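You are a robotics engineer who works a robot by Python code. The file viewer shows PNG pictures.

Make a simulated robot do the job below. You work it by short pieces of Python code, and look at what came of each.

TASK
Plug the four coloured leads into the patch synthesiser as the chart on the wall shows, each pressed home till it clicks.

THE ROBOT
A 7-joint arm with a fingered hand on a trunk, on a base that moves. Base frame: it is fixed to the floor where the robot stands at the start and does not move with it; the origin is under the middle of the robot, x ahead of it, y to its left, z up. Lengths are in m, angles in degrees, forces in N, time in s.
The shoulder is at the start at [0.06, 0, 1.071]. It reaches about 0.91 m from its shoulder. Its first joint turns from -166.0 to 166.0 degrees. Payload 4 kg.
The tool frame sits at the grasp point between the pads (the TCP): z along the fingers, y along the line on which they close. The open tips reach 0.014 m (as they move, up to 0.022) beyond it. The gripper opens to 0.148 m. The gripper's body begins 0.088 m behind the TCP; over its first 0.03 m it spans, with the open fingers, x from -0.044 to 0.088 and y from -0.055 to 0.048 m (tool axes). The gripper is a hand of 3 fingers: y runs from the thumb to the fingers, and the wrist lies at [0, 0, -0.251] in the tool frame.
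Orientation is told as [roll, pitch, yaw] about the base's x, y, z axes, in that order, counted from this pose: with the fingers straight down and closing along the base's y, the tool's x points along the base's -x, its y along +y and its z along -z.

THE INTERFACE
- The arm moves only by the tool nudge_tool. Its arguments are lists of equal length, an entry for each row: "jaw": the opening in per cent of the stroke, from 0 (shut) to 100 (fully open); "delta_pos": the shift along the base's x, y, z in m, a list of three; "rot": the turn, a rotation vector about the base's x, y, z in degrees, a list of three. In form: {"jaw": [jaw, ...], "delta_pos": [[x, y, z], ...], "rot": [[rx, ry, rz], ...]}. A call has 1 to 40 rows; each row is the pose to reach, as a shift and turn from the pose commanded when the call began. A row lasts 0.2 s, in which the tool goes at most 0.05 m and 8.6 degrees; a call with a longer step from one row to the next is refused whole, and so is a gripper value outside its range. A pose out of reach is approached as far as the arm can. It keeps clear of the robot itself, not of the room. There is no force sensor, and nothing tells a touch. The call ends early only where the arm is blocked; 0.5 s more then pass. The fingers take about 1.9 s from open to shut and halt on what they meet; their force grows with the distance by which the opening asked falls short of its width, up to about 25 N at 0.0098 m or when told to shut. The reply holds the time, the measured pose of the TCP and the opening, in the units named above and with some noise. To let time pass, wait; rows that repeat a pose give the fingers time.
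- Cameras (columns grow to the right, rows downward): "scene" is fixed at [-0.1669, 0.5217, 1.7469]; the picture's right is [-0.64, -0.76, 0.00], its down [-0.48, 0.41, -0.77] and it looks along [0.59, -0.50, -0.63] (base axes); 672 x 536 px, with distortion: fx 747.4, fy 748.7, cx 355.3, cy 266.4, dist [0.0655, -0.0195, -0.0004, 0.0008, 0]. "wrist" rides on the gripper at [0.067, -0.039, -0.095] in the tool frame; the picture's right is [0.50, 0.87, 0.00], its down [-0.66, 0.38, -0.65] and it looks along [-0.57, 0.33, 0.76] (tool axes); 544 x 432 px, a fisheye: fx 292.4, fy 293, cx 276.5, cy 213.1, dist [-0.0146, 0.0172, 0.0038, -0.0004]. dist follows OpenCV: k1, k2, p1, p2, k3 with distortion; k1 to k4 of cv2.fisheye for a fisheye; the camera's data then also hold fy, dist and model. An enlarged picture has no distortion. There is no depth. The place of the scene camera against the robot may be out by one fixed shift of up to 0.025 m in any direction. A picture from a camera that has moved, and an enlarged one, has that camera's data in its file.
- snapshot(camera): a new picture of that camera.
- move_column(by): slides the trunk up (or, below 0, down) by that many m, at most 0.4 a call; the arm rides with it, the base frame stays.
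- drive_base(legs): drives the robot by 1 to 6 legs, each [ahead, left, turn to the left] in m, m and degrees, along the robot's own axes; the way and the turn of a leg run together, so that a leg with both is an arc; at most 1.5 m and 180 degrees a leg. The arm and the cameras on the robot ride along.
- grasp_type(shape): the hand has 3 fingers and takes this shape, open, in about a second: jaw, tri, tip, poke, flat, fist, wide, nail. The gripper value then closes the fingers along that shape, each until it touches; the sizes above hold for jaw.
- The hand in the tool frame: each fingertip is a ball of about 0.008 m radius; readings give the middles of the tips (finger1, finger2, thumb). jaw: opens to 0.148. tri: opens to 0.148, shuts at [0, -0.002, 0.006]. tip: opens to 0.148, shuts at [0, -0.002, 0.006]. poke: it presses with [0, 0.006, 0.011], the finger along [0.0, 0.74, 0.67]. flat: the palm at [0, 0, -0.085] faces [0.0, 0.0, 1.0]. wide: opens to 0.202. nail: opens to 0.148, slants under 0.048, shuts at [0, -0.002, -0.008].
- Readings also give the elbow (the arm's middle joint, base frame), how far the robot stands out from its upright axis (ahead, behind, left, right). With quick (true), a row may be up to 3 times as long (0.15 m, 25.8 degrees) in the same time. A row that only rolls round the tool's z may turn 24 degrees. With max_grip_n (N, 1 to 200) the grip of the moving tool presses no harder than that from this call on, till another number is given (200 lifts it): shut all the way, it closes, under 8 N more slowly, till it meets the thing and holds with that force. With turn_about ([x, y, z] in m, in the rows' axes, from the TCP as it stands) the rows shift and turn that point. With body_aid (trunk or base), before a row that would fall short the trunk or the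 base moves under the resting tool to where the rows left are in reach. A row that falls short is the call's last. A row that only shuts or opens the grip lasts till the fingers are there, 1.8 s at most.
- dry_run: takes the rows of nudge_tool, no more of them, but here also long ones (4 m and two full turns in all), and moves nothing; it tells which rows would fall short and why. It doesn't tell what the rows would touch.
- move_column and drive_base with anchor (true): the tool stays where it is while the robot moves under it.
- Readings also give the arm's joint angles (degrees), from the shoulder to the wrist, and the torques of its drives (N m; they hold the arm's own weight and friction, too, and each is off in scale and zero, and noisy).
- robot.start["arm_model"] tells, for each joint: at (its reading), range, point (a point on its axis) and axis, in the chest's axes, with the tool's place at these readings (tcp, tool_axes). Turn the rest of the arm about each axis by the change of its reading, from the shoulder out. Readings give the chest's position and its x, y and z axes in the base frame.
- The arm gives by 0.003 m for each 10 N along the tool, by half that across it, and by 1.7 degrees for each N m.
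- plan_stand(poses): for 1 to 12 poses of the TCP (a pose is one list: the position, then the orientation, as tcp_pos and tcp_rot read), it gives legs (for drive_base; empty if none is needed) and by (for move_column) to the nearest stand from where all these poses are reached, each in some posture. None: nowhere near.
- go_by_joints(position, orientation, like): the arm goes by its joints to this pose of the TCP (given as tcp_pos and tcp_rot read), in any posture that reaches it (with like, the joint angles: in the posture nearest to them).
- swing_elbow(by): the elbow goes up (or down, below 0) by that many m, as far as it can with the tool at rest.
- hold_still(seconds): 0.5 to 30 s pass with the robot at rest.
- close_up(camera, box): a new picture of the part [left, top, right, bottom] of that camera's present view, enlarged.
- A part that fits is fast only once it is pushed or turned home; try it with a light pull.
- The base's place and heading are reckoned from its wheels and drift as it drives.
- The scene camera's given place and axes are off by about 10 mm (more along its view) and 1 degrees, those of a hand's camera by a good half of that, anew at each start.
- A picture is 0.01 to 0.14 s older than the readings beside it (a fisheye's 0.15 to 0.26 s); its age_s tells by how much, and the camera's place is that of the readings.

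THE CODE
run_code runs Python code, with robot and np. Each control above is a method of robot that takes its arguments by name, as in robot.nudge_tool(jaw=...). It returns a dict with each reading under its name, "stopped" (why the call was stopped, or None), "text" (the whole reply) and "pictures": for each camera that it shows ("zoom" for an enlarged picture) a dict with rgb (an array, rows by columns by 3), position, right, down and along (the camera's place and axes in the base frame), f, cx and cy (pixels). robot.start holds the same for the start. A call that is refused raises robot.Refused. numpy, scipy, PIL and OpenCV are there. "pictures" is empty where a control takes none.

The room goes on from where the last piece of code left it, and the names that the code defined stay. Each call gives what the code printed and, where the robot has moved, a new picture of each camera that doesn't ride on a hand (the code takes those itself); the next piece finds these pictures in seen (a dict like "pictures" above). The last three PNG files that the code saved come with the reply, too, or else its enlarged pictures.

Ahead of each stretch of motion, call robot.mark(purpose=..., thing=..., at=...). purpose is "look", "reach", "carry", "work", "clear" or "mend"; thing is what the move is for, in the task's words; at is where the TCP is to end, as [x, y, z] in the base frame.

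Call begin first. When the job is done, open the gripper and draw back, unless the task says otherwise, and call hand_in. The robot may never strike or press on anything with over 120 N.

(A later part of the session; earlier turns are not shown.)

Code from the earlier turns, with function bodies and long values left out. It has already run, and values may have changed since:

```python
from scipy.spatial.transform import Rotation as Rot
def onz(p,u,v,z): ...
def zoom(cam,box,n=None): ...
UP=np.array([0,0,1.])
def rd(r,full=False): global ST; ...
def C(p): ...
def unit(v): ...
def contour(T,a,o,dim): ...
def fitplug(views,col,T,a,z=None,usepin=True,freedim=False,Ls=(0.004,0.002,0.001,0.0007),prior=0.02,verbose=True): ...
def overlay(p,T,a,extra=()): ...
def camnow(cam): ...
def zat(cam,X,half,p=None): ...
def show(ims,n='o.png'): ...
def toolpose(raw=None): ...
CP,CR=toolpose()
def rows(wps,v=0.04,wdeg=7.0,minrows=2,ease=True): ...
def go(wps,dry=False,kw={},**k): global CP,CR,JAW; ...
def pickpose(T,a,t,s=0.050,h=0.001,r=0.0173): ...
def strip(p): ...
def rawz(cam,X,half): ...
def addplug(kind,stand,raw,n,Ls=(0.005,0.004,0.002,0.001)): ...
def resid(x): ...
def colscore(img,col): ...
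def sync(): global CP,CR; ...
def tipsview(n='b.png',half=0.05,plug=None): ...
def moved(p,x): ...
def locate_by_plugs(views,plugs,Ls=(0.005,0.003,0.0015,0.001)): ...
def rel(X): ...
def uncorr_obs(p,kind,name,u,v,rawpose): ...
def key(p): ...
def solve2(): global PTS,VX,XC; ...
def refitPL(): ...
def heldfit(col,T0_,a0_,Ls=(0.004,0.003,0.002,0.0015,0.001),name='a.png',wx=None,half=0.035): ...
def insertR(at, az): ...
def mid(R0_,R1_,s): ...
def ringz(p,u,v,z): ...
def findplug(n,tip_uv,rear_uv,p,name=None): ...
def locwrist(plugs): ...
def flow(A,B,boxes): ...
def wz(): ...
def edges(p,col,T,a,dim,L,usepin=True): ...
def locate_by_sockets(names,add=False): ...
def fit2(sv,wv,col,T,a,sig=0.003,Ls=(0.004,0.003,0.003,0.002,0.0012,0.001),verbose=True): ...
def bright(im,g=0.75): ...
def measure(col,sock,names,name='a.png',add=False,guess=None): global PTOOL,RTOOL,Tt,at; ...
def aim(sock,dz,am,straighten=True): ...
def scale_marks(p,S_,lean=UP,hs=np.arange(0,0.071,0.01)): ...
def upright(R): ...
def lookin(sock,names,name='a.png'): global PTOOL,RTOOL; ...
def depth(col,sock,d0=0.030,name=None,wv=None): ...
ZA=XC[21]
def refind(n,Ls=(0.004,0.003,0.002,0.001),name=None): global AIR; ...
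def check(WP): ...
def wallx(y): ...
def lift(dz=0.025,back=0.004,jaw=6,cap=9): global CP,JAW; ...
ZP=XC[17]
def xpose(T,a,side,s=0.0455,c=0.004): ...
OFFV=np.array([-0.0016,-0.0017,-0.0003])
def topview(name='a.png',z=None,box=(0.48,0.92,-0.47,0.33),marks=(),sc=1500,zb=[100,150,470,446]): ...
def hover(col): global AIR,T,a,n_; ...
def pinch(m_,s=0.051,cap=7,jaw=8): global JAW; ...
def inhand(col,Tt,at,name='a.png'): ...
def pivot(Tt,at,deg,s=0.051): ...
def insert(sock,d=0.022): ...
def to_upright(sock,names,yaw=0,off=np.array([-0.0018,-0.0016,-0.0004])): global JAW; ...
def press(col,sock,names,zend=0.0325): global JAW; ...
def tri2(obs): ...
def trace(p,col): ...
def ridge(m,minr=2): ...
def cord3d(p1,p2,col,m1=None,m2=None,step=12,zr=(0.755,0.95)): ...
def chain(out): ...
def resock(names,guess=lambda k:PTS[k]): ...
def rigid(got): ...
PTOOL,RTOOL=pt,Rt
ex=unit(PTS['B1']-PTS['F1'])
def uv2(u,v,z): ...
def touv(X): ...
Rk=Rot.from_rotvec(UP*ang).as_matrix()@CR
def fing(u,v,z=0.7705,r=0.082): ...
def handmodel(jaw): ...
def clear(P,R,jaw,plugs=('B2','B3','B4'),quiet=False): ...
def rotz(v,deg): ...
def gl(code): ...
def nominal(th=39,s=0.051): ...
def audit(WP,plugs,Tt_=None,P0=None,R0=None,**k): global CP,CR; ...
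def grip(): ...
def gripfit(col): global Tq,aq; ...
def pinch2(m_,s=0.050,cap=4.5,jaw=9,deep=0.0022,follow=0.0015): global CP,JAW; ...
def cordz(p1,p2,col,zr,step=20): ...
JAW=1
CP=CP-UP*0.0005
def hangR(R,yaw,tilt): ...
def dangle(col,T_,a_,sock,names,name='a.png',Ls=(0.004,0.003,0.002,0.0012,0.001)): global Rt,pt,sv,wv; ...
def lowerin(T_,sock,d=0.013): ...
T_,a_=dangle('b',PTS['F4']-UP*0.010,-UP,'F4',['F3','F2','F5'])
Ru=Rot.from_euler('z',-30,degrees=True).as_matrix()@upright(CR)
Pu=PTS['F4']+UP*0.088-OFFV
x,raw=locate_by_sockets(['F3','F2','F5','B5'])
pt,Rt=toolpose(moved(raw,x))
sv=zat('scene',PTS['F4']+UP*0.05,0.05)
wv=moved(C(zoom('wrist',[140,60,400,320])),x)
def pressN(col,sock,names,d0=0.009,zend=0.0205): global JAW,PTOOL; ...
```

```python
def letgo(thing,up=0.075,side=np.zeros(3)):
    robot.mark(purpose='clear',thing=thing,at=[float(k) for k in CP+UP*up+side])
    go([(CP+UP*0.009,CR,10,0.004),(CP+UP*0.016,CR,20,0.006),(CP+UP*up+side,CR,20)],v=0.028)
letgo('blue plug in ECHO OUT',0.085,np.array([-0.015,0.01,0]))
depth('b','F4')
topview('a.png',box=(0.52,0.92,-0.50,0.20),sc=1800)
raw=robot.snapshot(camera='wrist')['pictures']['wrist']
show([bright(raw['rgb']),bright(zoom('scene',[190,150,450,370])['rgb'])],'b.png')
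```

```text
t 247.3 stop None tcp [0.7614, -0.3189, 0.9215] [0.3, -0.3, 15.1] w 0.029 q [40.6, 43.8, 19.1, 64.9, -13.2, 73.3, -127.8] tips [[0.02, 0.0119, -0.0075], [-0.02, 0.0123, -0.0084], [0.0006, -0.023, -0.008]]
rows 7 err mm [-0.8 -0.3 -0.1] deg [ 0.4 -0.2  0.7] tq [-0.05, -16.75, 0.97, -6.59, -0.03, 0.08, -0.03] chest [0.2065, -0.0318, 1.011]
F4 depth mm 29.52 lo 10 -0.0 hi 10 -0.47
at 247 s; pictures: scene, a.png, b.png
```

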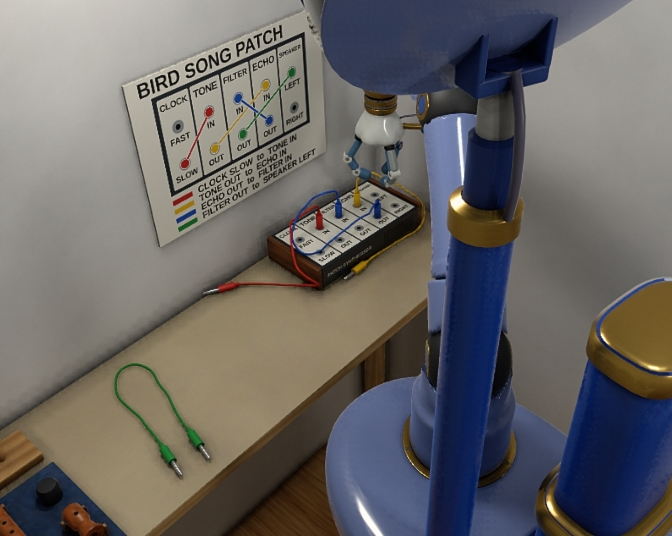

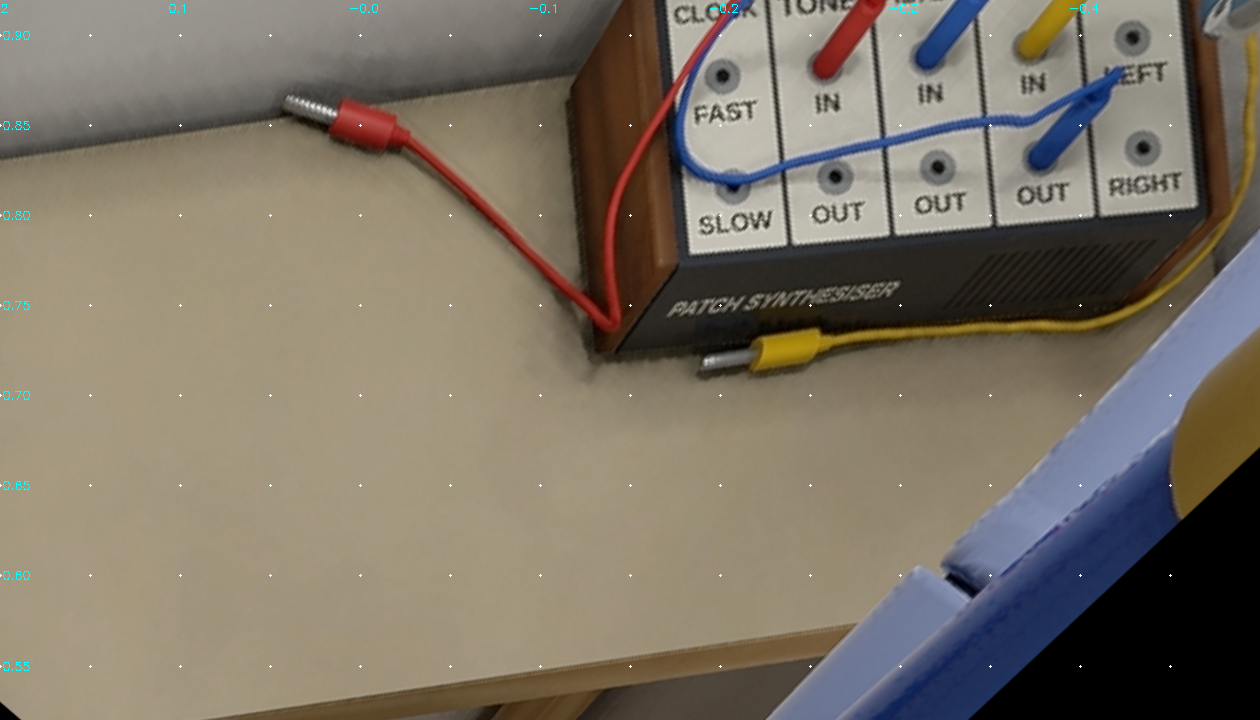

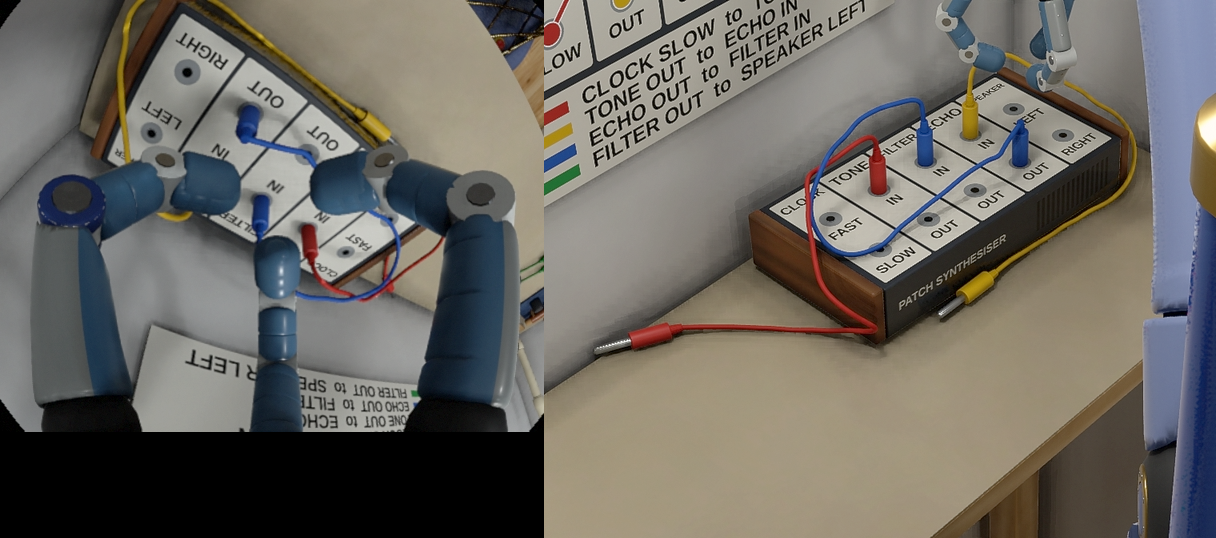

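```python
x,raw=locate_by_sockets(['F3','F5','B5','B1']);pt,Rt=toolpose(moved(raw,x))
wv=moved(C(zoom('wrist',[220,100,450,330])),x);sv=zat('scene',np.array([0.79,-0.225,0.85]),0.085)
for o in cord3d(wv,sv,'b',step=22,zr=(0.812,0.92)):
    if o[1]: print(o[0],[touv(k).round(3) for k in o[1]])
print('red')
for o in cord3d(wv,sv,'r',step=22,zr=(0.77,0.92)):
    if o[1]: print(o[0],[touv(k).round(3) for k in o[1]])
show([bright(wv['rgb']),bright(sv['rgb'])],'a.png')
wv2=moved(C(zoom('wrist',[60,0,400,230])),x);sv2=zat('scene',np.array([0.78,-0.36,0.83]),0.09)
print('yellow')
for o in cord3d(wv2,sv2,'y',step=25,zr=(0.76,0.92)):
    if o[1]: print(o[0],[touv(k).round(3) for k in o[1]])
show([bright(wv2['rgb']),bright(sv2['rgb'])],'b.png')
```

```text
sockets [('F3', 0.82), ('F5', 1.0), ('B5', 1.0), ('B1', 1.0)] shift [-1.8 -0.3 -0.4] [-0.08  0.01  0.16] res mm 0.05
(69, 79) [array([-0.002, -0.163,  0.832])]
(62, 101) [array([ 0.001, -0.163,  0.844])]
(80, 122) [array([-0.004, -0.158,  0.86 ]), array([ 0.007, -0.152,  0.835]), array([ 0.011, -0.15 ,  0.826])]
(101, 129) [array([-0.008, -0.153,  0.866]), array([-0.001, -0.149,  0.849]), array([ 0.001, -0.147,  0.843]), array([ 0.007, -0.143,  0.83 ])]
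(123, 135) [array([-0.013, -0.149,  0.87 ]), array([-0.006, -0.144,  0.854]), array([-0.004, -0.142,  0.848]), array([ 0.002, -0.138,  0.835])]
(145, 140) [array([-0.017, -0.144,  0.873]), array([-0.01 , -0.139,  0.858]), array([-0.008, -0.137,  0.852]), array([-0.004, -0.133,  0.841])]
(167, 145) [array([-0.021, -0.14 ,  0.877]), array([-0.011, -0.13 ,  0.853]), array([-0.009, -0.128,  0.847])]
(188, 153) [array([-0.024, -0.137,  0.882]), array([-0.019, -0.13 ,  0.867]), array([-0.017, -0.127,  0.862]), array([-0.013, -0.122,  0.85 ])]
(200, 172) [array([-0.009, -0.113,  0.848])]
(285, 176) [array([-0.039, -0.12 ,  0.895]), array([-0.033, -0.107,  0.874])]
(265, 186) [array([-0.024, -0.102,  0.863])]
(382, 187) [array([-0.053, -0.105,  0.902])]
(428, 195) [array([-0.059, -0.099,  0.906])]
(239, 196) [array([-0.011, -0.098,  0.851])]
(399, 201) [array([-0.054, -0.104,  0.908]), array([-0.053, -0.099,  0.902])]
(214, 205) [array([ 0.005, -0.091,  0.832])]
(446, 208) [array([-0.06 , -0.097,  0.911])]
(366, 213) [array([-0.041, -0.084,  0.881])]
(483, 215) [array([-0.064, -0.093,  0.914])]
(386, 223) [array([-0.043, -0.079,  0.883])]
(362, 235) [array([-0.034, -0.072,  0.874])]
(404, 236) [array([-0.044, -0.072,  0.884])]
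(428, 237) [array([-0.049, -0.072,  0.89 ])]
(459, 246) [array([-0.053, -0.067,  0.894])]
(482, 248) [array([-0.057, -0.066,  0.898])]
(0, 253) [array([ 0.09 , -0.138,  0.816])]
(32, 254) [array([ 0.078, -0.128,  0.82 ])]
(406, 258) [array([-0.038, -0.057,  0.877])]
(382, 260) [array([-0.029, -0.05 ,  0.865])]
(95, 263) [array([ 0.058, -0.108,  0.83 ])]
(317, 263) [array([ 0.   , -0.033,  0.827])]
(426, 268) [array([-0.04 , -0.049,  0.878])]
(483, 270) [array([-0.053, -0.054,  0.894])]
(337, 274) [array([-0.001, -0.02 ,  0.826]), array([ 0.001, -0.016,  0.822])]
(442, 284) [array([-0.038, -0.033,  0.872])]
(93, 285) [array([ 0.058, -0.108,  0.843])]
(357, 285) [array([ 0.001, -0.001,  0.819])]
(461, 297) [array([-0.038, -0.022,  0.872])]
(370, 304) [array([0.004, 0.014, 0.819])]
(92, 307) [array([ 0.058, -0.108,  0.856])]
(517, 317) [array([-0.047, -0.01 ,  0.881])]
(377, 325) [array([0.01 , 0.026, 0.822])]
(139, 336) [array([ 0.045, -0.095,  0.873])]
(115, 338) [array([ 0.052, -0.101,  0.872])]
(379, 347) [array([-0.013, -0.043,  0.889]), array([0.016, 0.034, 0.827])]
(99, 358) [array([ 0.058, -0.103,  0.879])]
(375, 369) [array([-0.01 , -0.044,  0.896]), array([0.024, 0.038, 0.834])]
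(366, 390) [array([-0.006, -0.047,  0.904]), array([0.032, 0.038, 0.842])]
(354, 409) [array([-0.002, -0.051,  0.91 ]), array([0.039, 0.034, 0.851])]
(336, 424) [array([ 0.003, -0.055,  0.915]), array([0.047, 0.026, 0.858])]
(168, 427) [array([ 0.064, -0.066,  0.889]), array([ 0.075, -0.055,  0.879])]
(315, 433) [array([ 0.008, -0.059,  0.917]), array([0.053, 0.017, 0.864])]
(189, 436) [array([ 0.057, -0.063,  0.895]), array([ 0.071, -0.048,  0.883])]
(217, 438) [array([ 0.04 , -0.067,  0.906]), array([ 0.068, -0.034,  0.879])]
(290, 440) [array([ 0.014, -0.063,  0.918]), array([0.058, 0.004, 0.87 ])]
(239, 442) [array([ 0.031, -0.066,  0.912]), array([ 0.066, -0.023,  0.878])]
(261, 444) [array([ 0.023, -0.065,  0.916]), array([ 0.064, -0.01 ,  0.875])]
(496, 533) [array([0.008, 0.045, 0.917])]
red
(191, 298) [array([ 0.055, -0.055,  0.819])]
(190, 320) [array([ 0.058, -0.054,  0.831]), array([ 0.098, -0.01 ,  0.775])]
(197, 341) [array([ 0.056, -0.052,  0.844]), array([ 0.097, -0.008,  0.791])]
(458, 355) [array([-0.005,  0.068,  0.828])]
(356, 357) [array([0.032, 0.041, 0.819])]
(197, 363) [array([ 0.057, -0.053,  0.856]), array([ 0.097, -0.009,  0.808])]
(437, 366) [array([0.005, 0.063, 0.832])]
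(417, 378) [array([0.014, 0.056, 0.837])]
(352, 379) [array([ 0.013, -0.014,  0.872]), array([0.037, 0.039, 0.832])]
(202, 385) [array([ 0.057, -0.052,  0.867]), array([ 0.096, -0.009,  0.824])]
(397, 390) [array([ 0.002, -0.004,  0.879]), array([0.023, 0.05 , 0.842])]
(215, 403) [array([ 0.056, -0.046,  0.874]), array([ 0.09 , -0.006,  0.837])]
(379, 404) [array([ 0.008, -0.009,  0.884]), array([0.031, 0.044, 0.848])]
(233, 417) [array([ 0.055, -0.038,  0.878]), array([ 0.06 , -0.032,  0.872]), array([ 0.063, -0.028,  0.869]), array([ 0.08 , -0.007,  0.851])]
(364, 421) [array([ 0.014, -0.014,  0.891]), array([0.039, 0.038, 0.856])]
(254, 426) [array([ 0.048, -0.034,  0.884]), array([ 0.056, -0.024,  0.875]), array([ 0.059, -0.02 ,  0.872]), array([ 0.073, -0.001,  0.857])]
(343, 432) [array([ 0.02 , -0.02 ,  0.895]), array([0.047, 0.031, 0.861])]
(275, 433) [array([ 0.041, -0.032,  0.89 ]), array([ 0.058, -0.007,  0.871]), array([0.069, 0.009, 0.859])]
(323, 443) [array([ 0.027, -0.024,  0.898]), array([0.055, 0.024, 0.865])]
(299, 447) [array([ 0.038, -0.023,  0.894]), array([ 0.042, -0.016,  0.889]), array([ 0.045, -0.012,  0.886]), array([0.059, 0.01 , 0.871])]
yellow
(202, 122) [array([-0.036, -0.269,  0.8  ]), array([-0.035, -0.272,  0.792]), array([-0.034, -0.274,  0.787])]
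(227, 126) [array([-0.045, -0.253,  0.82 ]), array([-0.039, -0.267,  0.776])]
(177, 131) [array([-0.025, -0.279,  0.797])]
(251, 135) [array([-0.051, -0.239,  0.838]), array([-0.043, -0.256,  0.772])]
(273, 149) [array([-0.055, -0.228,  0.852]), array([-0.045, -0.245,  0.767])]
(163, 152) [array([-0.015, -0.278,  0.807])]
(160, 177) [array([-0.007, -0.273,  0.816])]
(324, 199) [array([-0.057, -0.203,  0.878]), array([-0.044, -0.21 ,  0.764])]
(164, 202) [array([-0.001, -0.267,  0.822])]
(166, 227) [array([ 0.006, -0.261,  0.829])]
(165, 252) [array([ 0.014, -0.256,  0.836])]
(169, 277) [array([ 0.021, -0.249,  0.842])]
(192, 377) [array([ 0.048, -0.217,  0.868]), array([ 0.118, -0.23 ,  0.785])]
at 247 s; pictures: a.png, b.png
```

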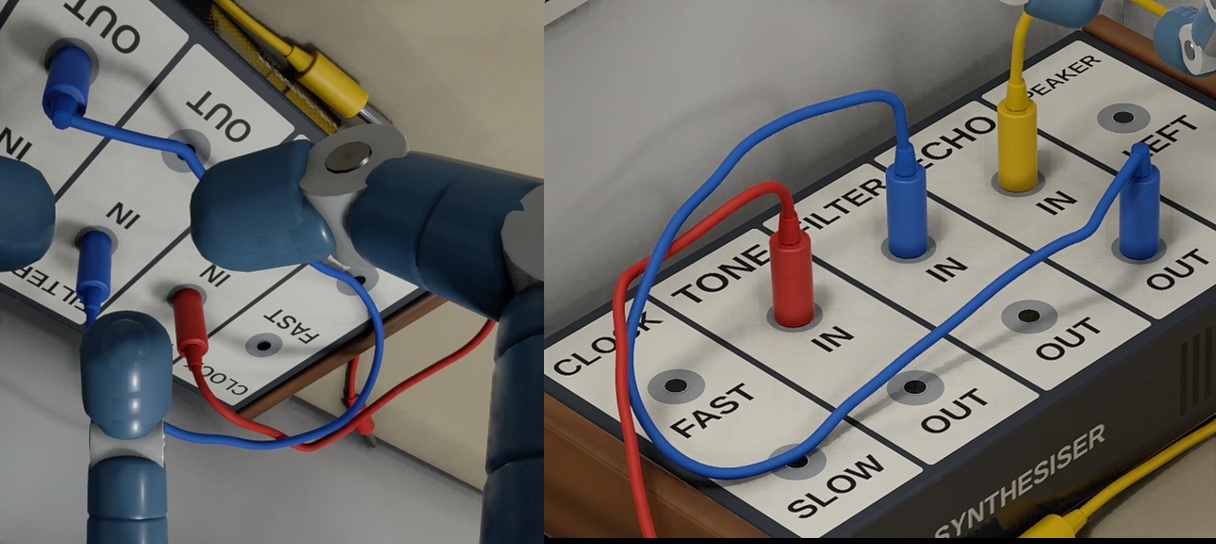

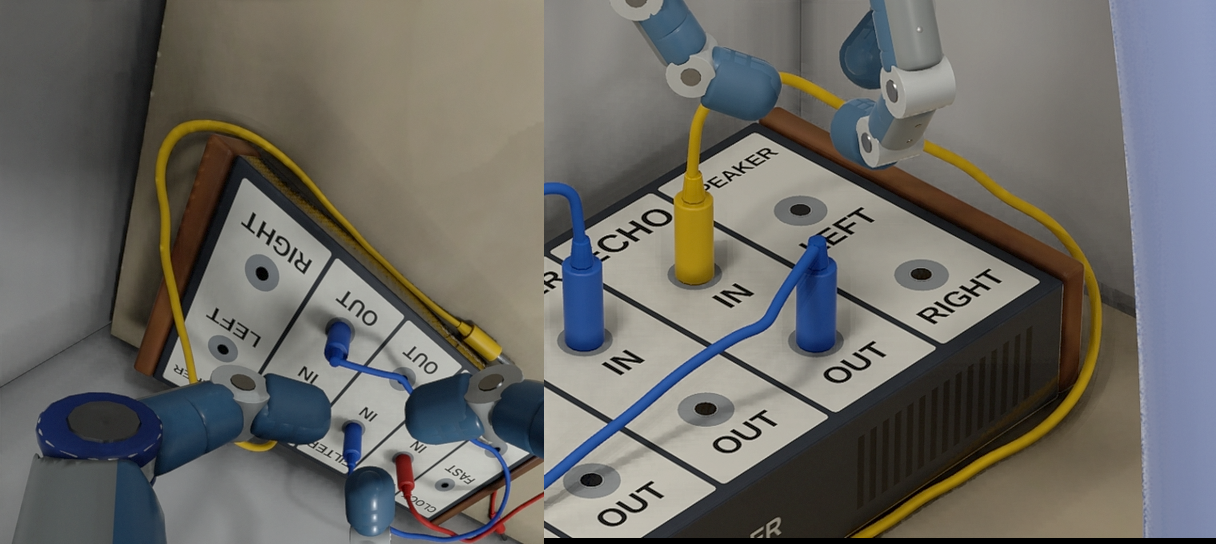

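```python
OFFK=np.array([-0.0018,-0.0006,0.0005])
zf=ZP+0.0098
WP=[(fing(-0.012,-0.075,0.905),mid(CR,Rk,0.7),70),(fing(-0.019,-0.032,0.855),Rk,100,0.02),(fing(-0.017,-0.029,zf+0.001),Rk,100,0.012),(fing(0.0,-0.028,zf),Rk,100,0.008),(fing(0.046,-0.020,zf),Rk,100,0.010),(fing(0.046,-0.020,zf),Rk,100),(fing(0.030,-0.022,zf+0.004),Rk,100,0.010),(fing(0.0,-0.015,0.885),Rk,100,0.025)]
audit(WP,('B2','B3','B4','F4'),v=0.03);go(WP,v=0.03,dry=True)
robot.mark(purpose='work',thing='blue cord (push it off the free sockets)',at=[float(k) for k in WP[4][0]])
go(WP,v=0.03)
x,raw=locate_by_sockets(['F3','F2','F1','B1']);pt,Rt=toolpose(moved(raw,x))
wv=moved(C(zoom('wrist',[100,130,420,400])),x);sv=zat('scene',np.array([0.79,-0.225,0.85]),0.085)
show([bright(wv['rgb']),bright(sv['rgb'])],'a.png')
```

```text
23 rows {'synth': (0, 'f20', 11), 'wall': (54, 'f20', 17), 'table': (72, 'f11', 11), 'B2': (16, 'f20', 15), 'B3': (69, 'f20', 14), 'B4': (75, 'f20', 0), 'F4': (47, 'th0', 0)}
23 every row is in reach
fingertips at the last pose, as now bent (base frame): [[0.669, -0.171, 0.899], [0.706, -0.187, 0.899], [0.673, -0.211, 0.899]]
t 252.3 stop None tcp [0.6819, -0.1891, 0.8904] [0.3, -0.1, -24.2] w 0.1483 q [32.0, 23.4, 13.6, 104.1, -6.4, 53.0, -81.6] tips [[0.0709, 0.0405, 0.0058], [-0.0716, 0.0406, 0.006], [-0.0008, -0.0823, 0.0059]]
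rows 23 err mm [-1.4 -2.   1. ] deg [ 0.2  -0.24  0.59] tq [0.52, -12.06, 0.51, -5.68, 0.01, 0.1, -0.01] chest [0.2064, -0.0318, 1.011]
sockets [('F3', 1.0), ('F2', 1.0), ('F1', 1.0), ('B1', 0.76)] shift [-1.3  0.9 -1.3] [ 0.03 -0.03  0.11] res mm 0.07
at 252 s; pictures: scene, a.png
```

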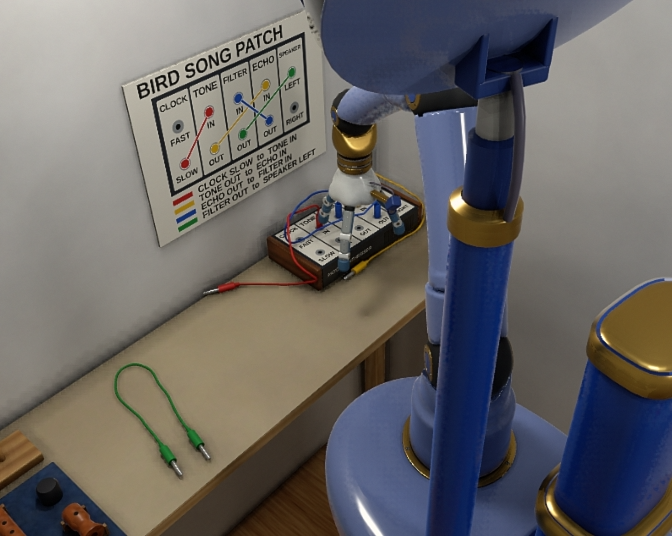

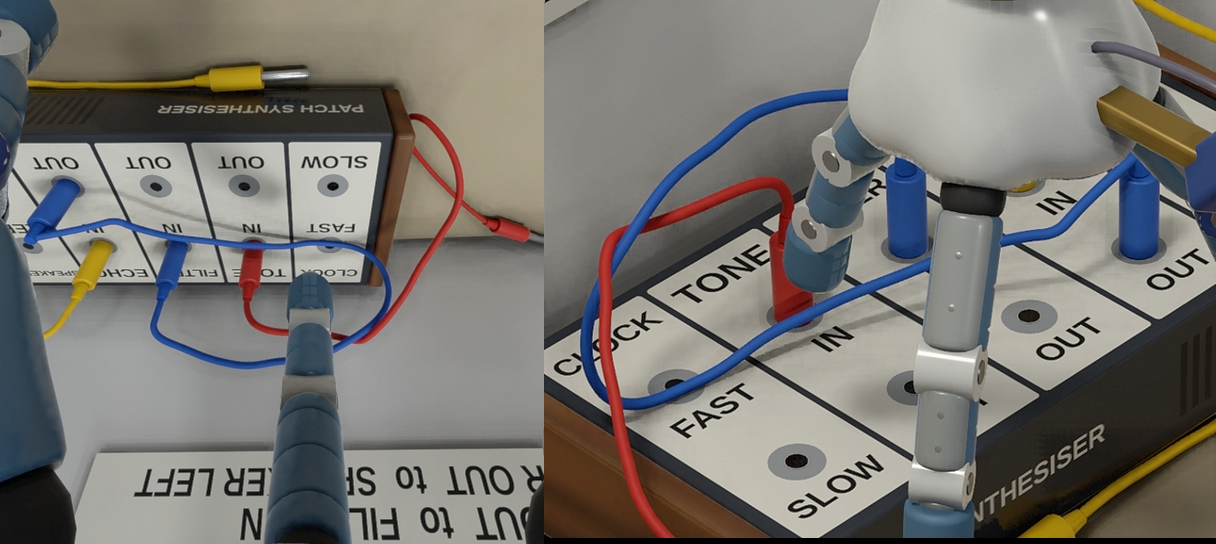

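```python
AIR=False
wv=moved(C(zoom('wrist',[130,120,330,240])),x);sv=zat('scene',np.array([0.725,-0.24,0.775]),0.04)
T,a,sh=fit2(sv,wv,'y',np.array([0.714,-0.186,ZA]),unit([-0.16,0.99,0]),sig=0.0005)
for s in (0,0.03,0.061,0.073): print(s,touv(T-a*s).round(4))
show([bright(overlay(wv,T,a)),bright(overlay(sv,T,a))],'a.png')
wv=moved(C(zoom('wrist',[100,130,420,400])),x);sv=zat('scene',np.array([0.79,-0.28,0.84]),0.05)
for o in cord3d(wv,sv,'b',step=14,zr=(0.82,0.86)):
    if o[1] and o[0][0]<200 and o[0][1]<250: print(o[0],[touv(k).round(3) for k in o[1]])
```

```text
y T [ 0.7113 -0.1852  0.7707] a [-0.1751  0.9843  0.0221] shift [-0.1  0.6 -0.5] n [[28, 18, 24, 11], [28, 18, 28, 11]] med 0.51
0 [-0.0521 -0.0131  0.7707]
0.03 [-0.0496 -0.043   0.77  ]
0.061 [-0.047  -0.0739  0.7693]
0.073 [-0.046  -0.0859  0.7691]
(0, 163) [array([-0.028, -0.181,  0.828])]
(64, 187) [array([-0.008, -0.157,  0.825])]
(58, 200) [array([-0.002, -0.16 ,  0.83 ])]
(49, 212) [array([ 0.   , -0.163,  0.837])]
(108, 221) [array([ 0.006, -0.13 ,  0.839])]
(122, 223) [array([-0.004, -0.115,  0.849]), array([ 0.008, -0.123,  0.838]), array([ 0.003, -0.12 ,  0.843]), array([ 0.015, -0.128,  0.832]), array([ 0.028, -0.136,  0.821]), array([ 0.024, -0.133,  0.825]), array([ 0.02 , -0.131,  0.828])]
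(94, 225) [array([ 0.004, -0.135,  0.844])]
(80, 228) [array([ 0.004, -0.143,  0.846])]
(136, 228) [array([-0.01 , -0.102,  0.858]), array([ 0.   , -0.109,  0.849]), array([-0.004, -0.106,  0.853]), array([ 0.009, -0.114,  0.842]), array([ 0.015, -0.118,  0.837]), array([ 0.02 , -0.12 ,  0.832])]
(66, 231) [array([ 0.004, -0.149,  0.848])]
(150, 232) [array([-0.001, -0.099,  0.853]), array([ 0.007, -0.104,  0.847])]
(188, 239) [array([ 0.033, -0.092,  0.83 ])]
at 252 s; pictures: a.png
```

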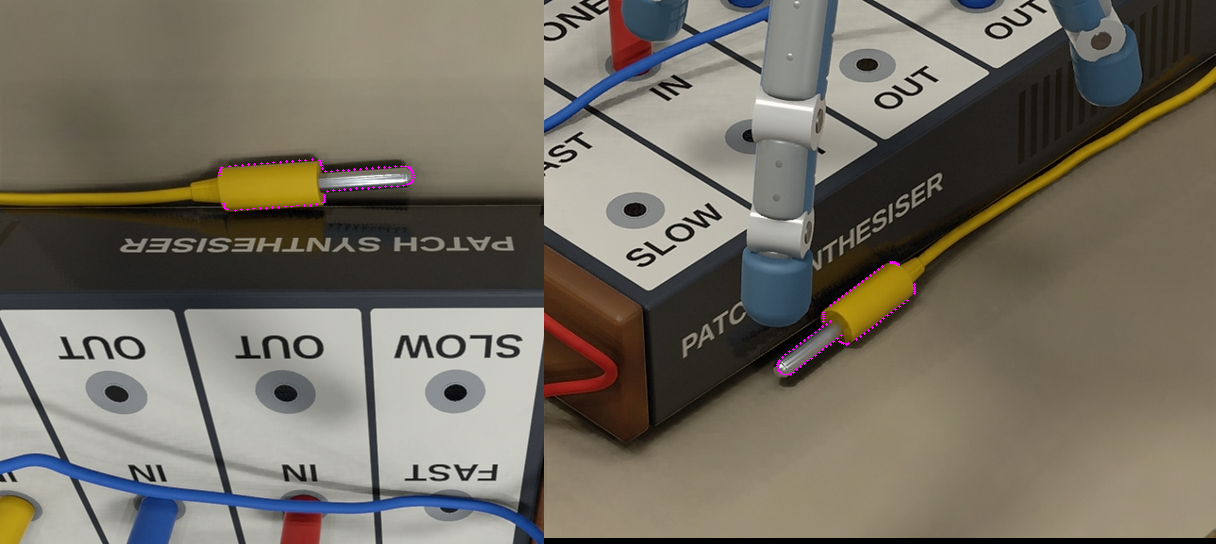

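```python
OFFK=np.array([-0.0025,-0.0006,0.0008])
WP=[(fing(-0.052,0.0,0.850),CR,100,0.025),(fing(-0.051,0.002,0.795),CR,100,0.02),(fing(-0.0475,0.001,0.7705),CR,100,0.008)]
robot.mark(purpose='reach',thing='yellow lead plug (rake it away from the synth)',at=[float(k) for k in WP[-1][0]])
go(WP)
x,raw=locate_by_sockets(['F1','F2','F3','B1']);pt,Rt=toolpose(moved(raw,x));print('true-cmd',pt-CP)
print(touv(pt+Rt@np.array(ST['fingertips'][1])))
sv=zat('scene',uv2(-0.06,-0.02,0.78),0.04);wv=moved(C(zoom('wrist',[170,240,330,380])),x)
T,a=fitplug([wv],'y',np.r_[T[:2],ZA],unit([a[0],a[1],0]),z=ZA,Ls=(0.003,0.002,0.001))
for s in (0,0.03,0.061): print(s,touv(T-a*s).round(4))
show([bright(overlay(wv,T,a)),bright(overlay(sv,T,a))],'a.png')
```

```text
t 254.3 stop None tcp [0.6345, -0.1782, 0.7745] [0.3, 0.0, -24.3] w 0.1483 q [31.0, 30.3, 10.7, 119.3, -9.9, 31.2, -79.1] tips [[0.0709, 0.0405, 0.0058], [-0.0716, 0.0406, 0.006], [-0.0008, -0.0823, 0.0059]]
rows 9 err mm [-1.4 -0.1 -0.3] deg [ 0.25 -0.1   0.57] tq [0.1, -12.89, 0.35, -3.89, -0.03, -0.12, 0.07] chest [0.2064, -0.0317, 1.011]
sockets [('F2', 1.0), ('F3', 0.56)] shift [-2.1  0.3  1.1] [-0.08 -0.06 -0.13] res mm 0.06
true-cmd [-0.0033 -0.0002  0.0008]
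[-0.048   0.0015  0.7708]
y T [ 0.7141 -0.1852  0.768 ] a [-0.1461  0.9893  0.    ] n [[28, 12, 28, 11]] medres 1.16 
0 [-0.0492 -0.0134  0.768 ]
0.03 [-0.0476 -0.0433  0.768 ]
0.061 [-0.0459 -0.0743  0.768 ]
at 254 s; pictures: scene, a.png
```

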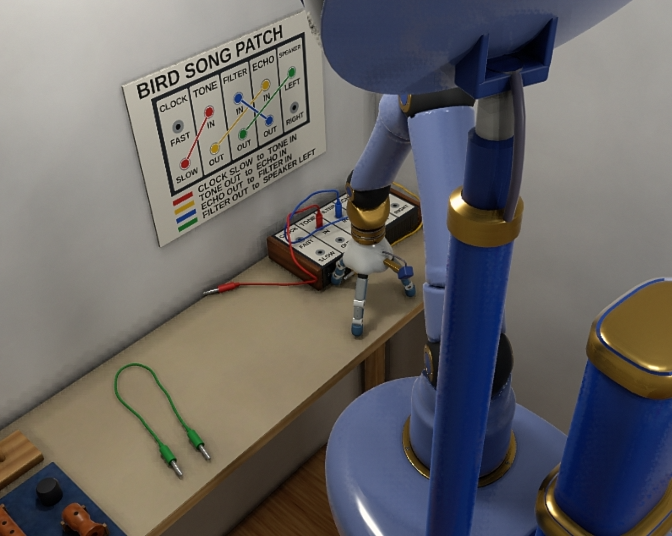

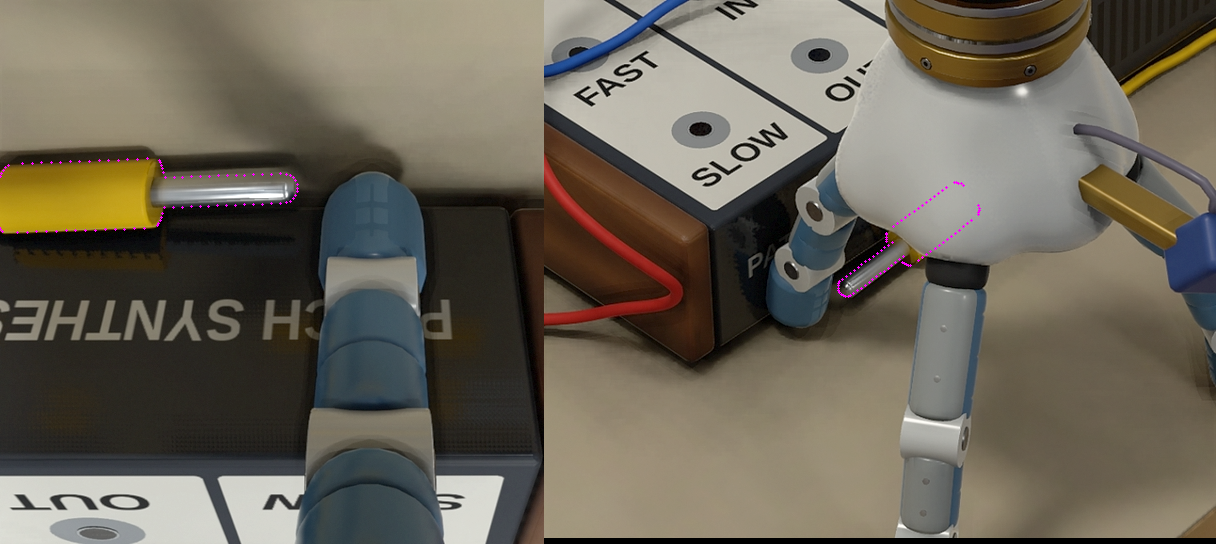

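```python
OFFK=pt-CP
robot.mark(purpose='work',thing='yellow lead plug (rake it away from the synth)',at=[float(k) for k in fing(-0.060,-0.02)])
go([(fing(-0.0460,-0.003,0.7695),CR,100,0.003),(fing(-0.0475,-0.010,0.7695),CR,100,0.003),(fing(-0.059,-0.021,0.7695),CR,100,0.004)])
def seey():
    global x,pt,Rt,sv,wv,T,a
    x,raw=locate_by_sockets(['F1','F2','F3','B1']);pt,Rt=toolpose(moved(raw,x));print('true-cmd',pt-CP)
    print('finger',touv(pt+Rt@np.array(ST['fingertips'][1])))
    sv=zat('scene',uv2(-0.06,-0.03,0.78),0.04);wv=moved(C(zoom('wrist',[130,200,350,380])),x)
    show([bright(wv['rgb']),bright(sv['rgb'])],'a.png')
seey()
```

```text
t 256.4 stop None tcp [0.6263, -0.2022, 0.7754] [0.3, -0.1, -24.2] w 0.1483 q [34.7, 30.6, 10.7, 118.9, -9.9, 31.2, -82.8] tips [[0.0709, 0.0405, 0.0058], [-0.0716, 0.0406, 0.006], [-0.0008, -0.0823, 0.0059]]
rows 9 err mm [-1.2 -0.6 -0. ] deg [ 0.16 -0.22  0.46] tq [-0.05, -12.55, 0.32, -4.33, -0.01, 0.12, 0.03] chest [0.2063, -0.0318, 1.011]
sockets [('F2', 0.97), ('F3', 0.96)] shift [-0.1  0.7 -0.4] [0.01 0.05 0.07] res mm 0.01
true-cmd [-0.0015  0.0002 -0.0005]
finger [-0.0568 -0.0207  0.7684]
at 256 s; pictures: scene, a.png
```

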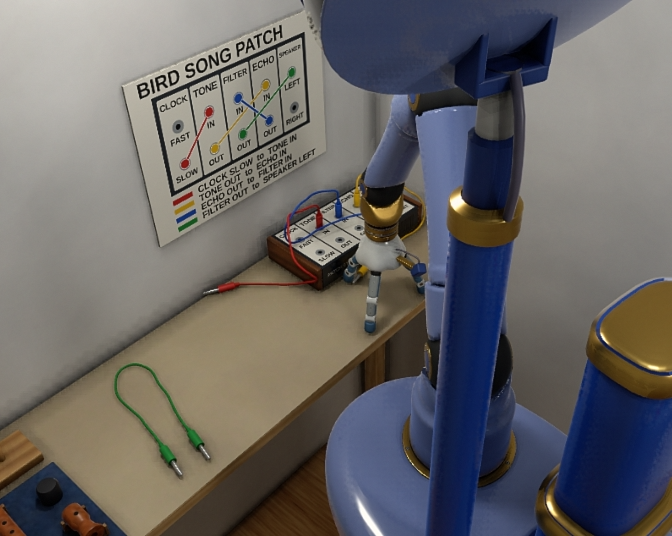

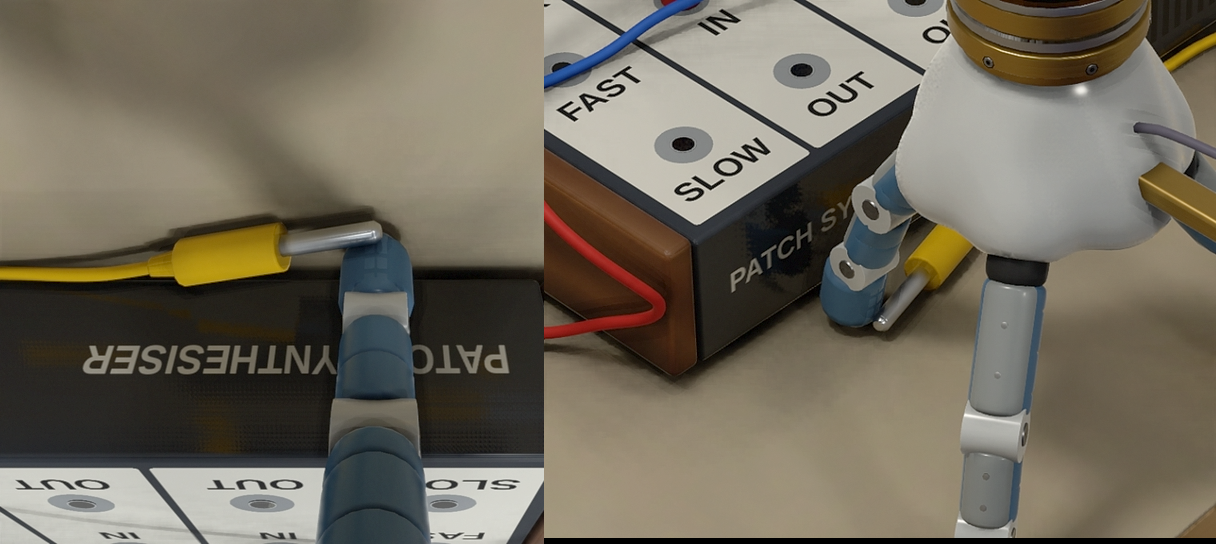

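```python
OFFK=np.array([-0.002,0,0.0002])
go([(fing(-0.053,-0.036,0.7698),CR,100,0.006),(fing(-0.066,-0.038,0.7698),CR,100,0.005)])
seey()
```

```text
t 258.1 stop None tcp [0.6193, -0.2194, 0.7764] [0.3, -0.1, -24.2] w 0.1483 q [37.4, 30.6, 10.8, 118.5, -10.0, 31.6, -85.5] tips [[0.0709, 0.0405, 0.0058], [-0.0716, 0.0406, 0.006], [-0.0008, -0.0823, 0.0059]]
rows 7 err mm [-2.  -0.7  0.4] deg [ 0.21 -0.26  0.59] tq [0.11, -12.5, 0.35, -4.28, -0.03, 0.16, 0.03] chest [0.2063, -0.0317, 1.011]
sockets [('F1', 0.97), ('F3', 0.96)] shift [ 0.7  0.2 -0.7] [-0.01  0.06  0.03] res mm 0.01
true-cmd [-0.0015 -0.0005 -0.0004]
finger [-0.0652 -0.0383  0.7695]
at 258 s; pictures: scene, a.png
```

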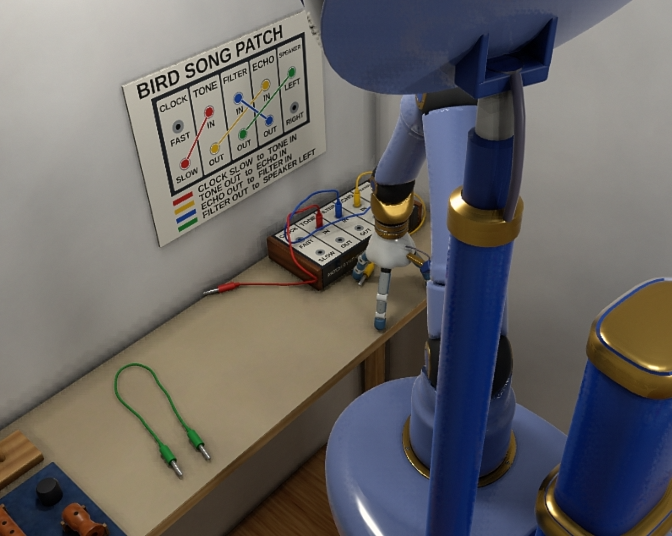

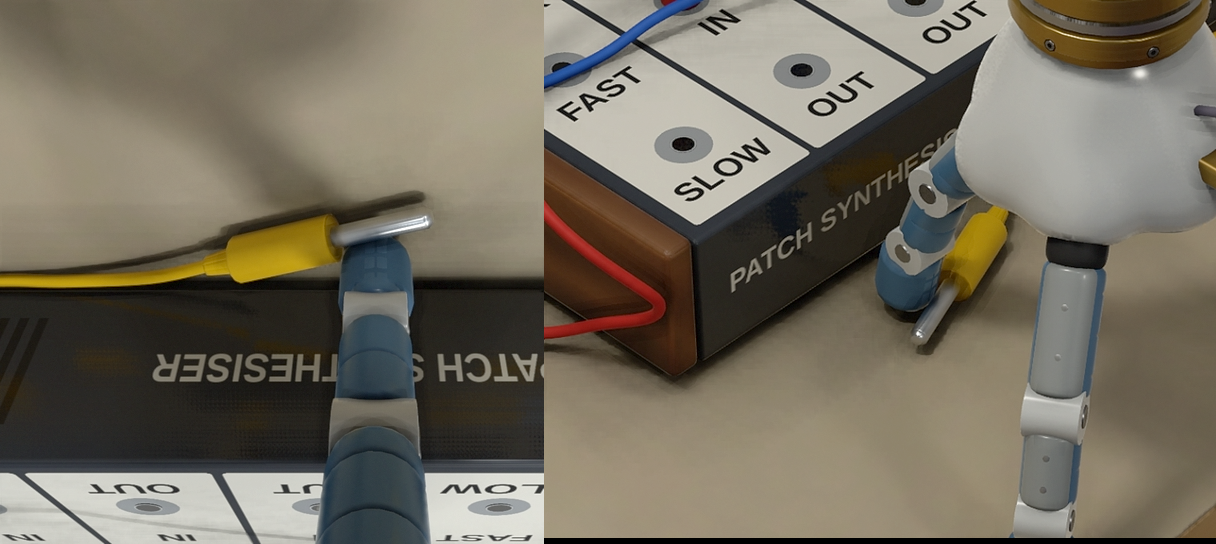

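```python
r45=0.008+0.074*0.45
go([(fing(-0.050,-0.046,0.7700),CR,100,0.010),(fing(-0.048,-0.069,0.7700),CR,100,0.008),(fing(-0.098,-0.077,0.7712,r45),CR,45,0.008)])
x,raw=locate_by_sockets(['F1','F2','F3','F5']);pt,Rt=toolpose(moved(raw,x));print('true-cmd',pt-CP)
for f_ in ST['fingertips']: print(touv(pt+Rt@np.array(f_)))
sv=zat('scene',uv2(-0.10,-0.09,0.78),0.05);wv=moved(C(zoom('wrist',[90,110,390,350])),x)
show([bright(wv['rgb']),bright(sv['rgb'])],'a.png')
for o in cord3d(wv,sv,'y',step=20,zr=(0.755,0.79)):
    if o[1]: print(o[0],[touv(k).round(4) for k in o[1]])
```

```text
t 260.8 stop None tcp [0.6312, -0.2567, 0.7783] [0.3, -0.1, -24.3] w 0.0719 q [40.9, 33.7, 10.9, 112.0, -10.0, 35.1, -89.4] tips [[0.0364, 0.021, 0.0029], [-0.0357, 0.0214, 0.0034], [0.0004, -0.0463, 0.0057]]
rows 11 err mm [0.1 0.6 0.7] deg [ 0.15 -0.23  0.59] tq [0.15, -13.3, 0.31, -4.17, 0.01, 0.12, 0.03] chest [0.2063, -0.0318, 1.011]
sockets [('F1', 0.93), ('F2', 0.79), ('F3', 0.96)] shift [-2.5 -1.1 -0.3] [-0.01  0.09 -0.02] res mm 0.05
true-cmd [-0.0025 -0.0005  0.0003]
[-0.1612 -0.0413  0.7745]
[-0.0983 -0.0764  0.774 ]
[-0.163  -0.1176  0.7715]
(376, 264) [array([-0.1123, -0.0691,  0.7679]), array([-0.1052, -0.0687,  0.7609])]
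(399, 268) [array([-0.1181, -0.0626,  0.7756]), array([-0.1113, -0.0616,  0.7689])]
(355, 269) [array([-0.1081, -0.0762,  0.7662])]
(335, 274) [array([-0.1022, -0.0832,  0.7626])]
(315, 279) [array([-0.0985, -0.0906,  0.7616])]
(288, 285) [array([-0.0901, -0.1018,  0.7565])]
at 261 s; pictures: scene, a.png
```

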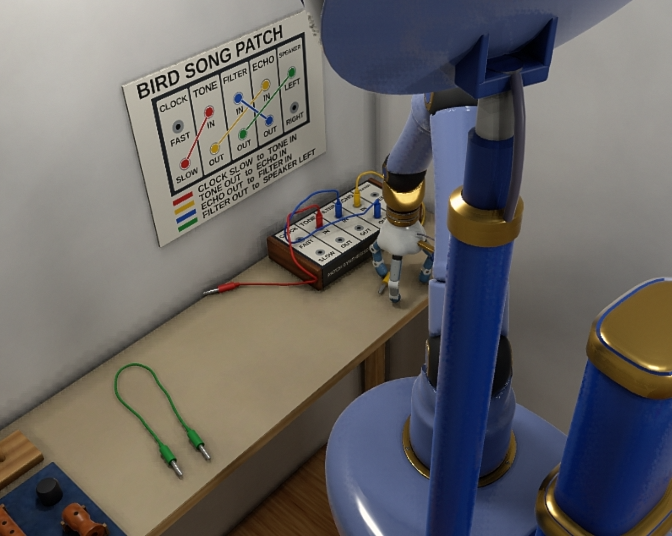

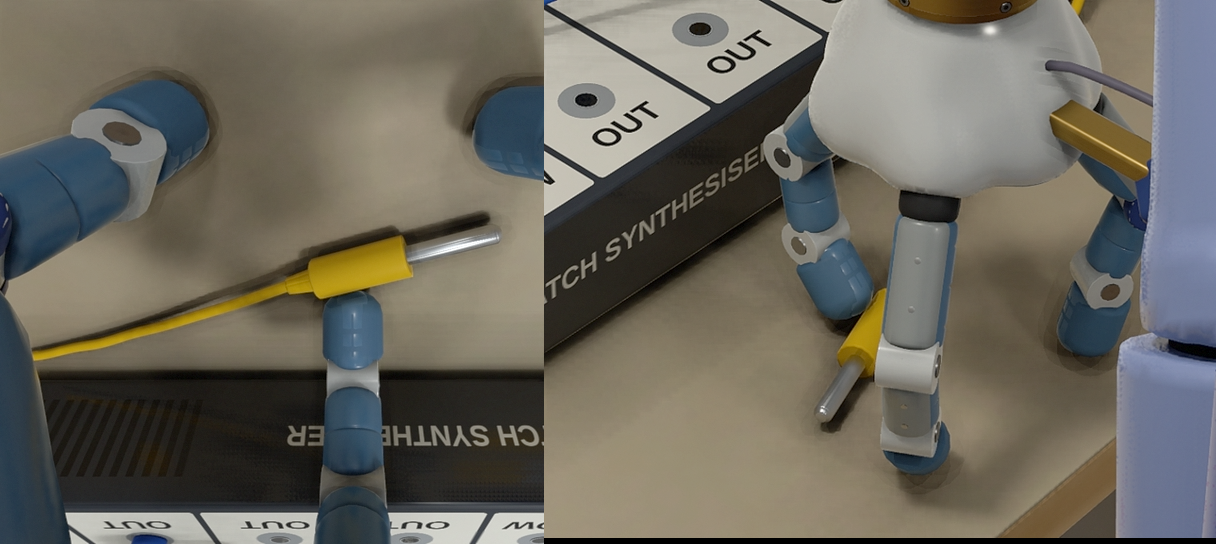

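```python
Tg=onz(wv,500,235,ZA);Rg_=onz(wv,315,278,ZA)
T,a=fitplug([wv],'y',Tg,unit(Tg-Rg_),z=ZA,Ls=(0.003,0.002,0.001))
cp=[onz(wv,u,v,z) for u,v,z in [(288,287,0.768),(240,300,0.766),(200,311,0.7645),(150,328,0.764),(100,340,0.7635)]]
print([touv(k).round(4) for k in cp],[np.linalg.norm(k-cp[0]).round(3) for k in cp])
Qc=cp[0]+unit(cp[2]-cp[0])*0.025;cdir=unit((cp[2]-cp[0])*[1,1,0]);print(touv(Qc),np.degrees(np.arctan2(-cdir[1],-cdir[0])))
def nailpose(Qc,xdir,finger,R):
    f=R@dict(th=np.array([0,-1.,0]),f1=unit([0.866,0.5,0]),f2=unit([-0.866,0.5,0]))[finger]
    ang=np.arctan2(np.cross(f,xdir)[2],f[:2]@xdir[:2]);Rn_=Rot.from_rotvec(UP*ang).as_matrix()@upright(R);print('turn',np.degrees(ang).round(1))
    return np.array([Qc[0],Qc[1],0.7598])-xdir*0.004,Rn_
xd=np.cross(cdir,UP);xd=xd if xd@ex<0 else -xd
Pn_,Rn_=nailpose(Qc,xd,'th',CR);OFFK=np.array([-0.002,-0.0005,0.0005]);Pg=Pn_-OFFK
WP=[(CP+UP*0.018+ex*0.002,CR,45,0.012),(Pg+UP*0.028,Rn_,14),(Pg+UP*0.007,Rn_,14,0.01)]
audit(WP,('F4',));go(WP,dry=True)
robot.mark(purpose='reach',thing='yellow lead',at=[float(k) for k in Pg])
go(WP)
x,raw=locate_by_sockets(['F1','F2','F3','F5','B5']);pt,Rt=toolpose(moved(raw,x));print('true-cmd',pt-CP)
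wv=moved(C(zoom('wrist',[150,100,410,360])),x);sv=zat('scene',Qc+UP*0.02,0.03)
show([bright(wv['rgb']),bright(sv['rgb'])],'a.png')
```

```text
y T [ 0.6391 -0.2103  0.768 ] a [-0.4112  0.9115  0.    ] n [[25, 15, 28, 11]] medres 0.75 
[array([-0.1014, -0.0993,  0.768 ]), array([-0.0924, -0.118 ,  0.766 ]), array([-0.0844, -0.1349,  0.7645]), array([-0.0734, -0.1575,  0.764 ]), array([-0.0649, -0.181 ,  0.7635])] [np.float64(0.0), np.float64(0.021), np.float64(0.04), np.float64(0.065), np.float64(0.09)]
[-0.0907 -0.1218  0.7658] 120.89921280736915
turn -34.4
10 rows {'synth': (-2, 'f21', 7), 'wall': (169, 'f21', 6), 'table': (6, 'f11', 9), 'F4': (32, 'f21', 6)}
10 every row is in reach
fingertips at the last pose, as now bent (base frame): [[0.687, -0.253, 0.763], [0.724, -0.315, 0.764], [0.649, -0.318, 0.761]]
t 263.3 stop None tcp [0.684, -0.2963, 0.7688] [1.2, -0.9, -59.6] w 0.0187 q [34.7, 41.7, 2.8, 97.4, -2.1, 39.7, -61.6] tips [[0.015, 0.0086, -0.0081], [-0.0136, 0.0035, -0.0102], [-0.0003, -0.0179, -0.0093]]
rows 10 err mm [-6.  -2.5  2.1] deg [-0.2  -1.41 -0.45] tq [-3.66, -15.6, 3.7, -8.02, 0.68, -1.84, -0.32] chest [0.2048, -0.0304, 1.0108]
Traceback (most recent call last):
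  File "code166", line 16, in <module>
    x,raw=locate_by_sockets(['F1','F2','F3','F5','B5']);pt,Rt=toolpose(moved(raw,x));print('true-cmd',pt-CP)
          ~~~~~~~~~~~~~~~~~^^^^^^^^^^^^^^^^^^^^^^^^^^^^
  File "code49", line 20, in locate_by_sockets
    f=least_squares(rs,np.zeros(6),x_scale=1e-3)
  File "code49", line 19, in rs
    return np.r_[np.concatenate([np.cross(PTS[n]-o,R@d)/0.00012 for n,d,_ in obs]),x[:3]/0.0015,x[3:]/np.radians(0.25)]
                 ~~~~~~~~~~~~~~^^^^^^^^^^^^^^^^^^^^^^^^^^^^^^^^^^^^^^^^^^^^^^^^^^^
ValueError: need at least one array to concatenate
at 263 s; pictures: scene, 1479_zoom.png, 1481_zoom.png, 1483_zoom.png
```

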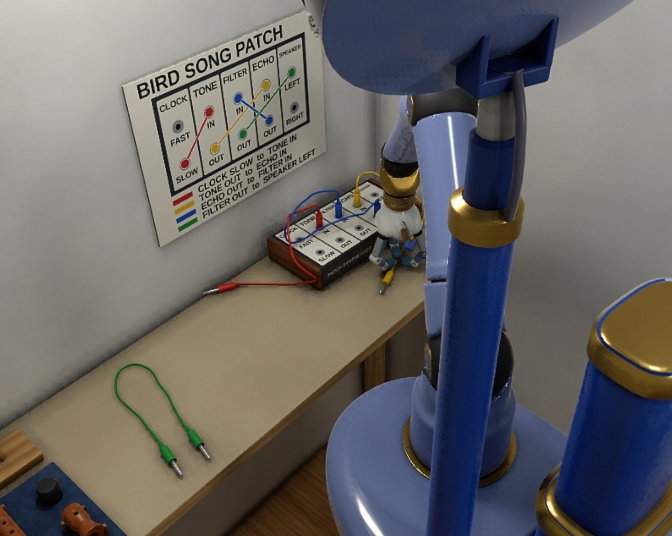

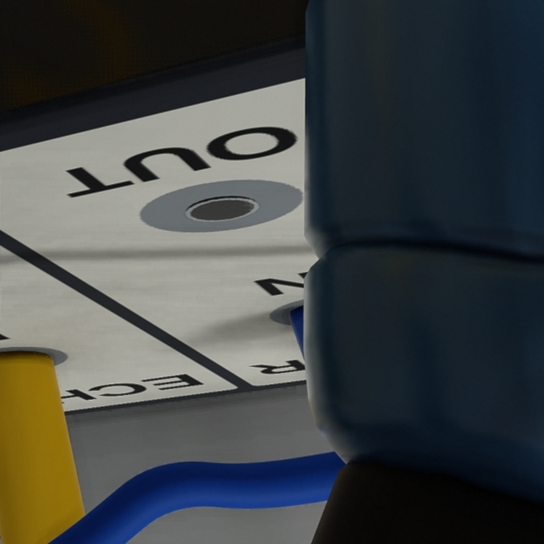

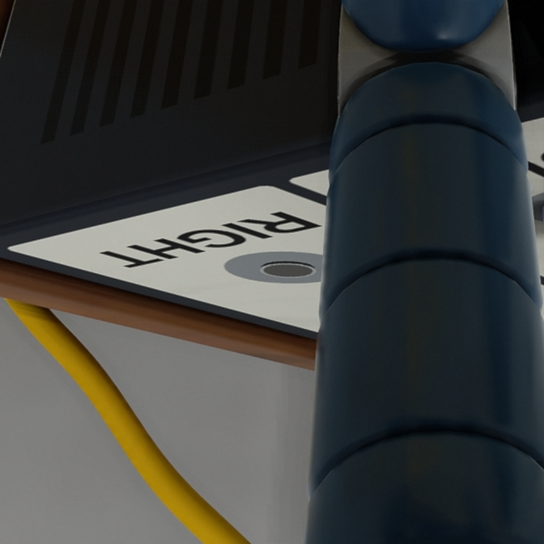

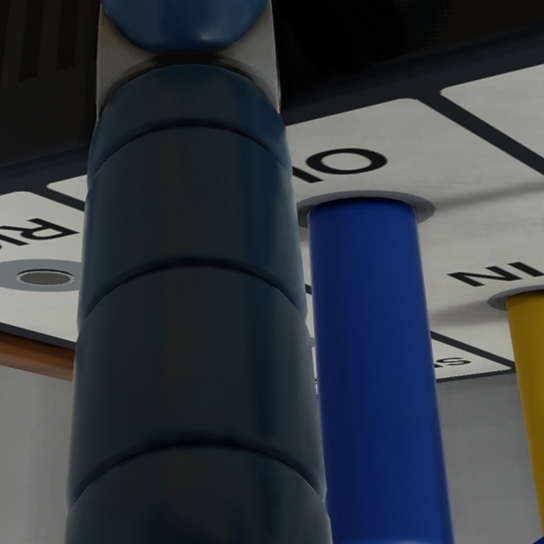

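```python
pt,Rt=toolpose()
wv=C(zoom('wrist',[130,100,430,400]));sv=zat('scene',Qc+UP*0.02,0.03)
show([bright(wv['rgb']),bright(sv['rgb'])],'a.png')
got=resock(['B1','F1','F2','F3'])
show([bright(wv['rgb']),bright(sv['rgb'])],'a.png')
```

```text
B1 (array([-0.05,  0.1 ,  0.  ]), np.float64(0.78))
F1 (array([ 0.03, -0.04,  0.  ]), np.float64(1.0))
F2 (array([-0.03, -0.05,  0.  ]), np.float64(1.0))
F3 (array([ 0.12, -0.01,  0.  ]), np.float64(1.0))
at 263 s; pictures: a.png
```

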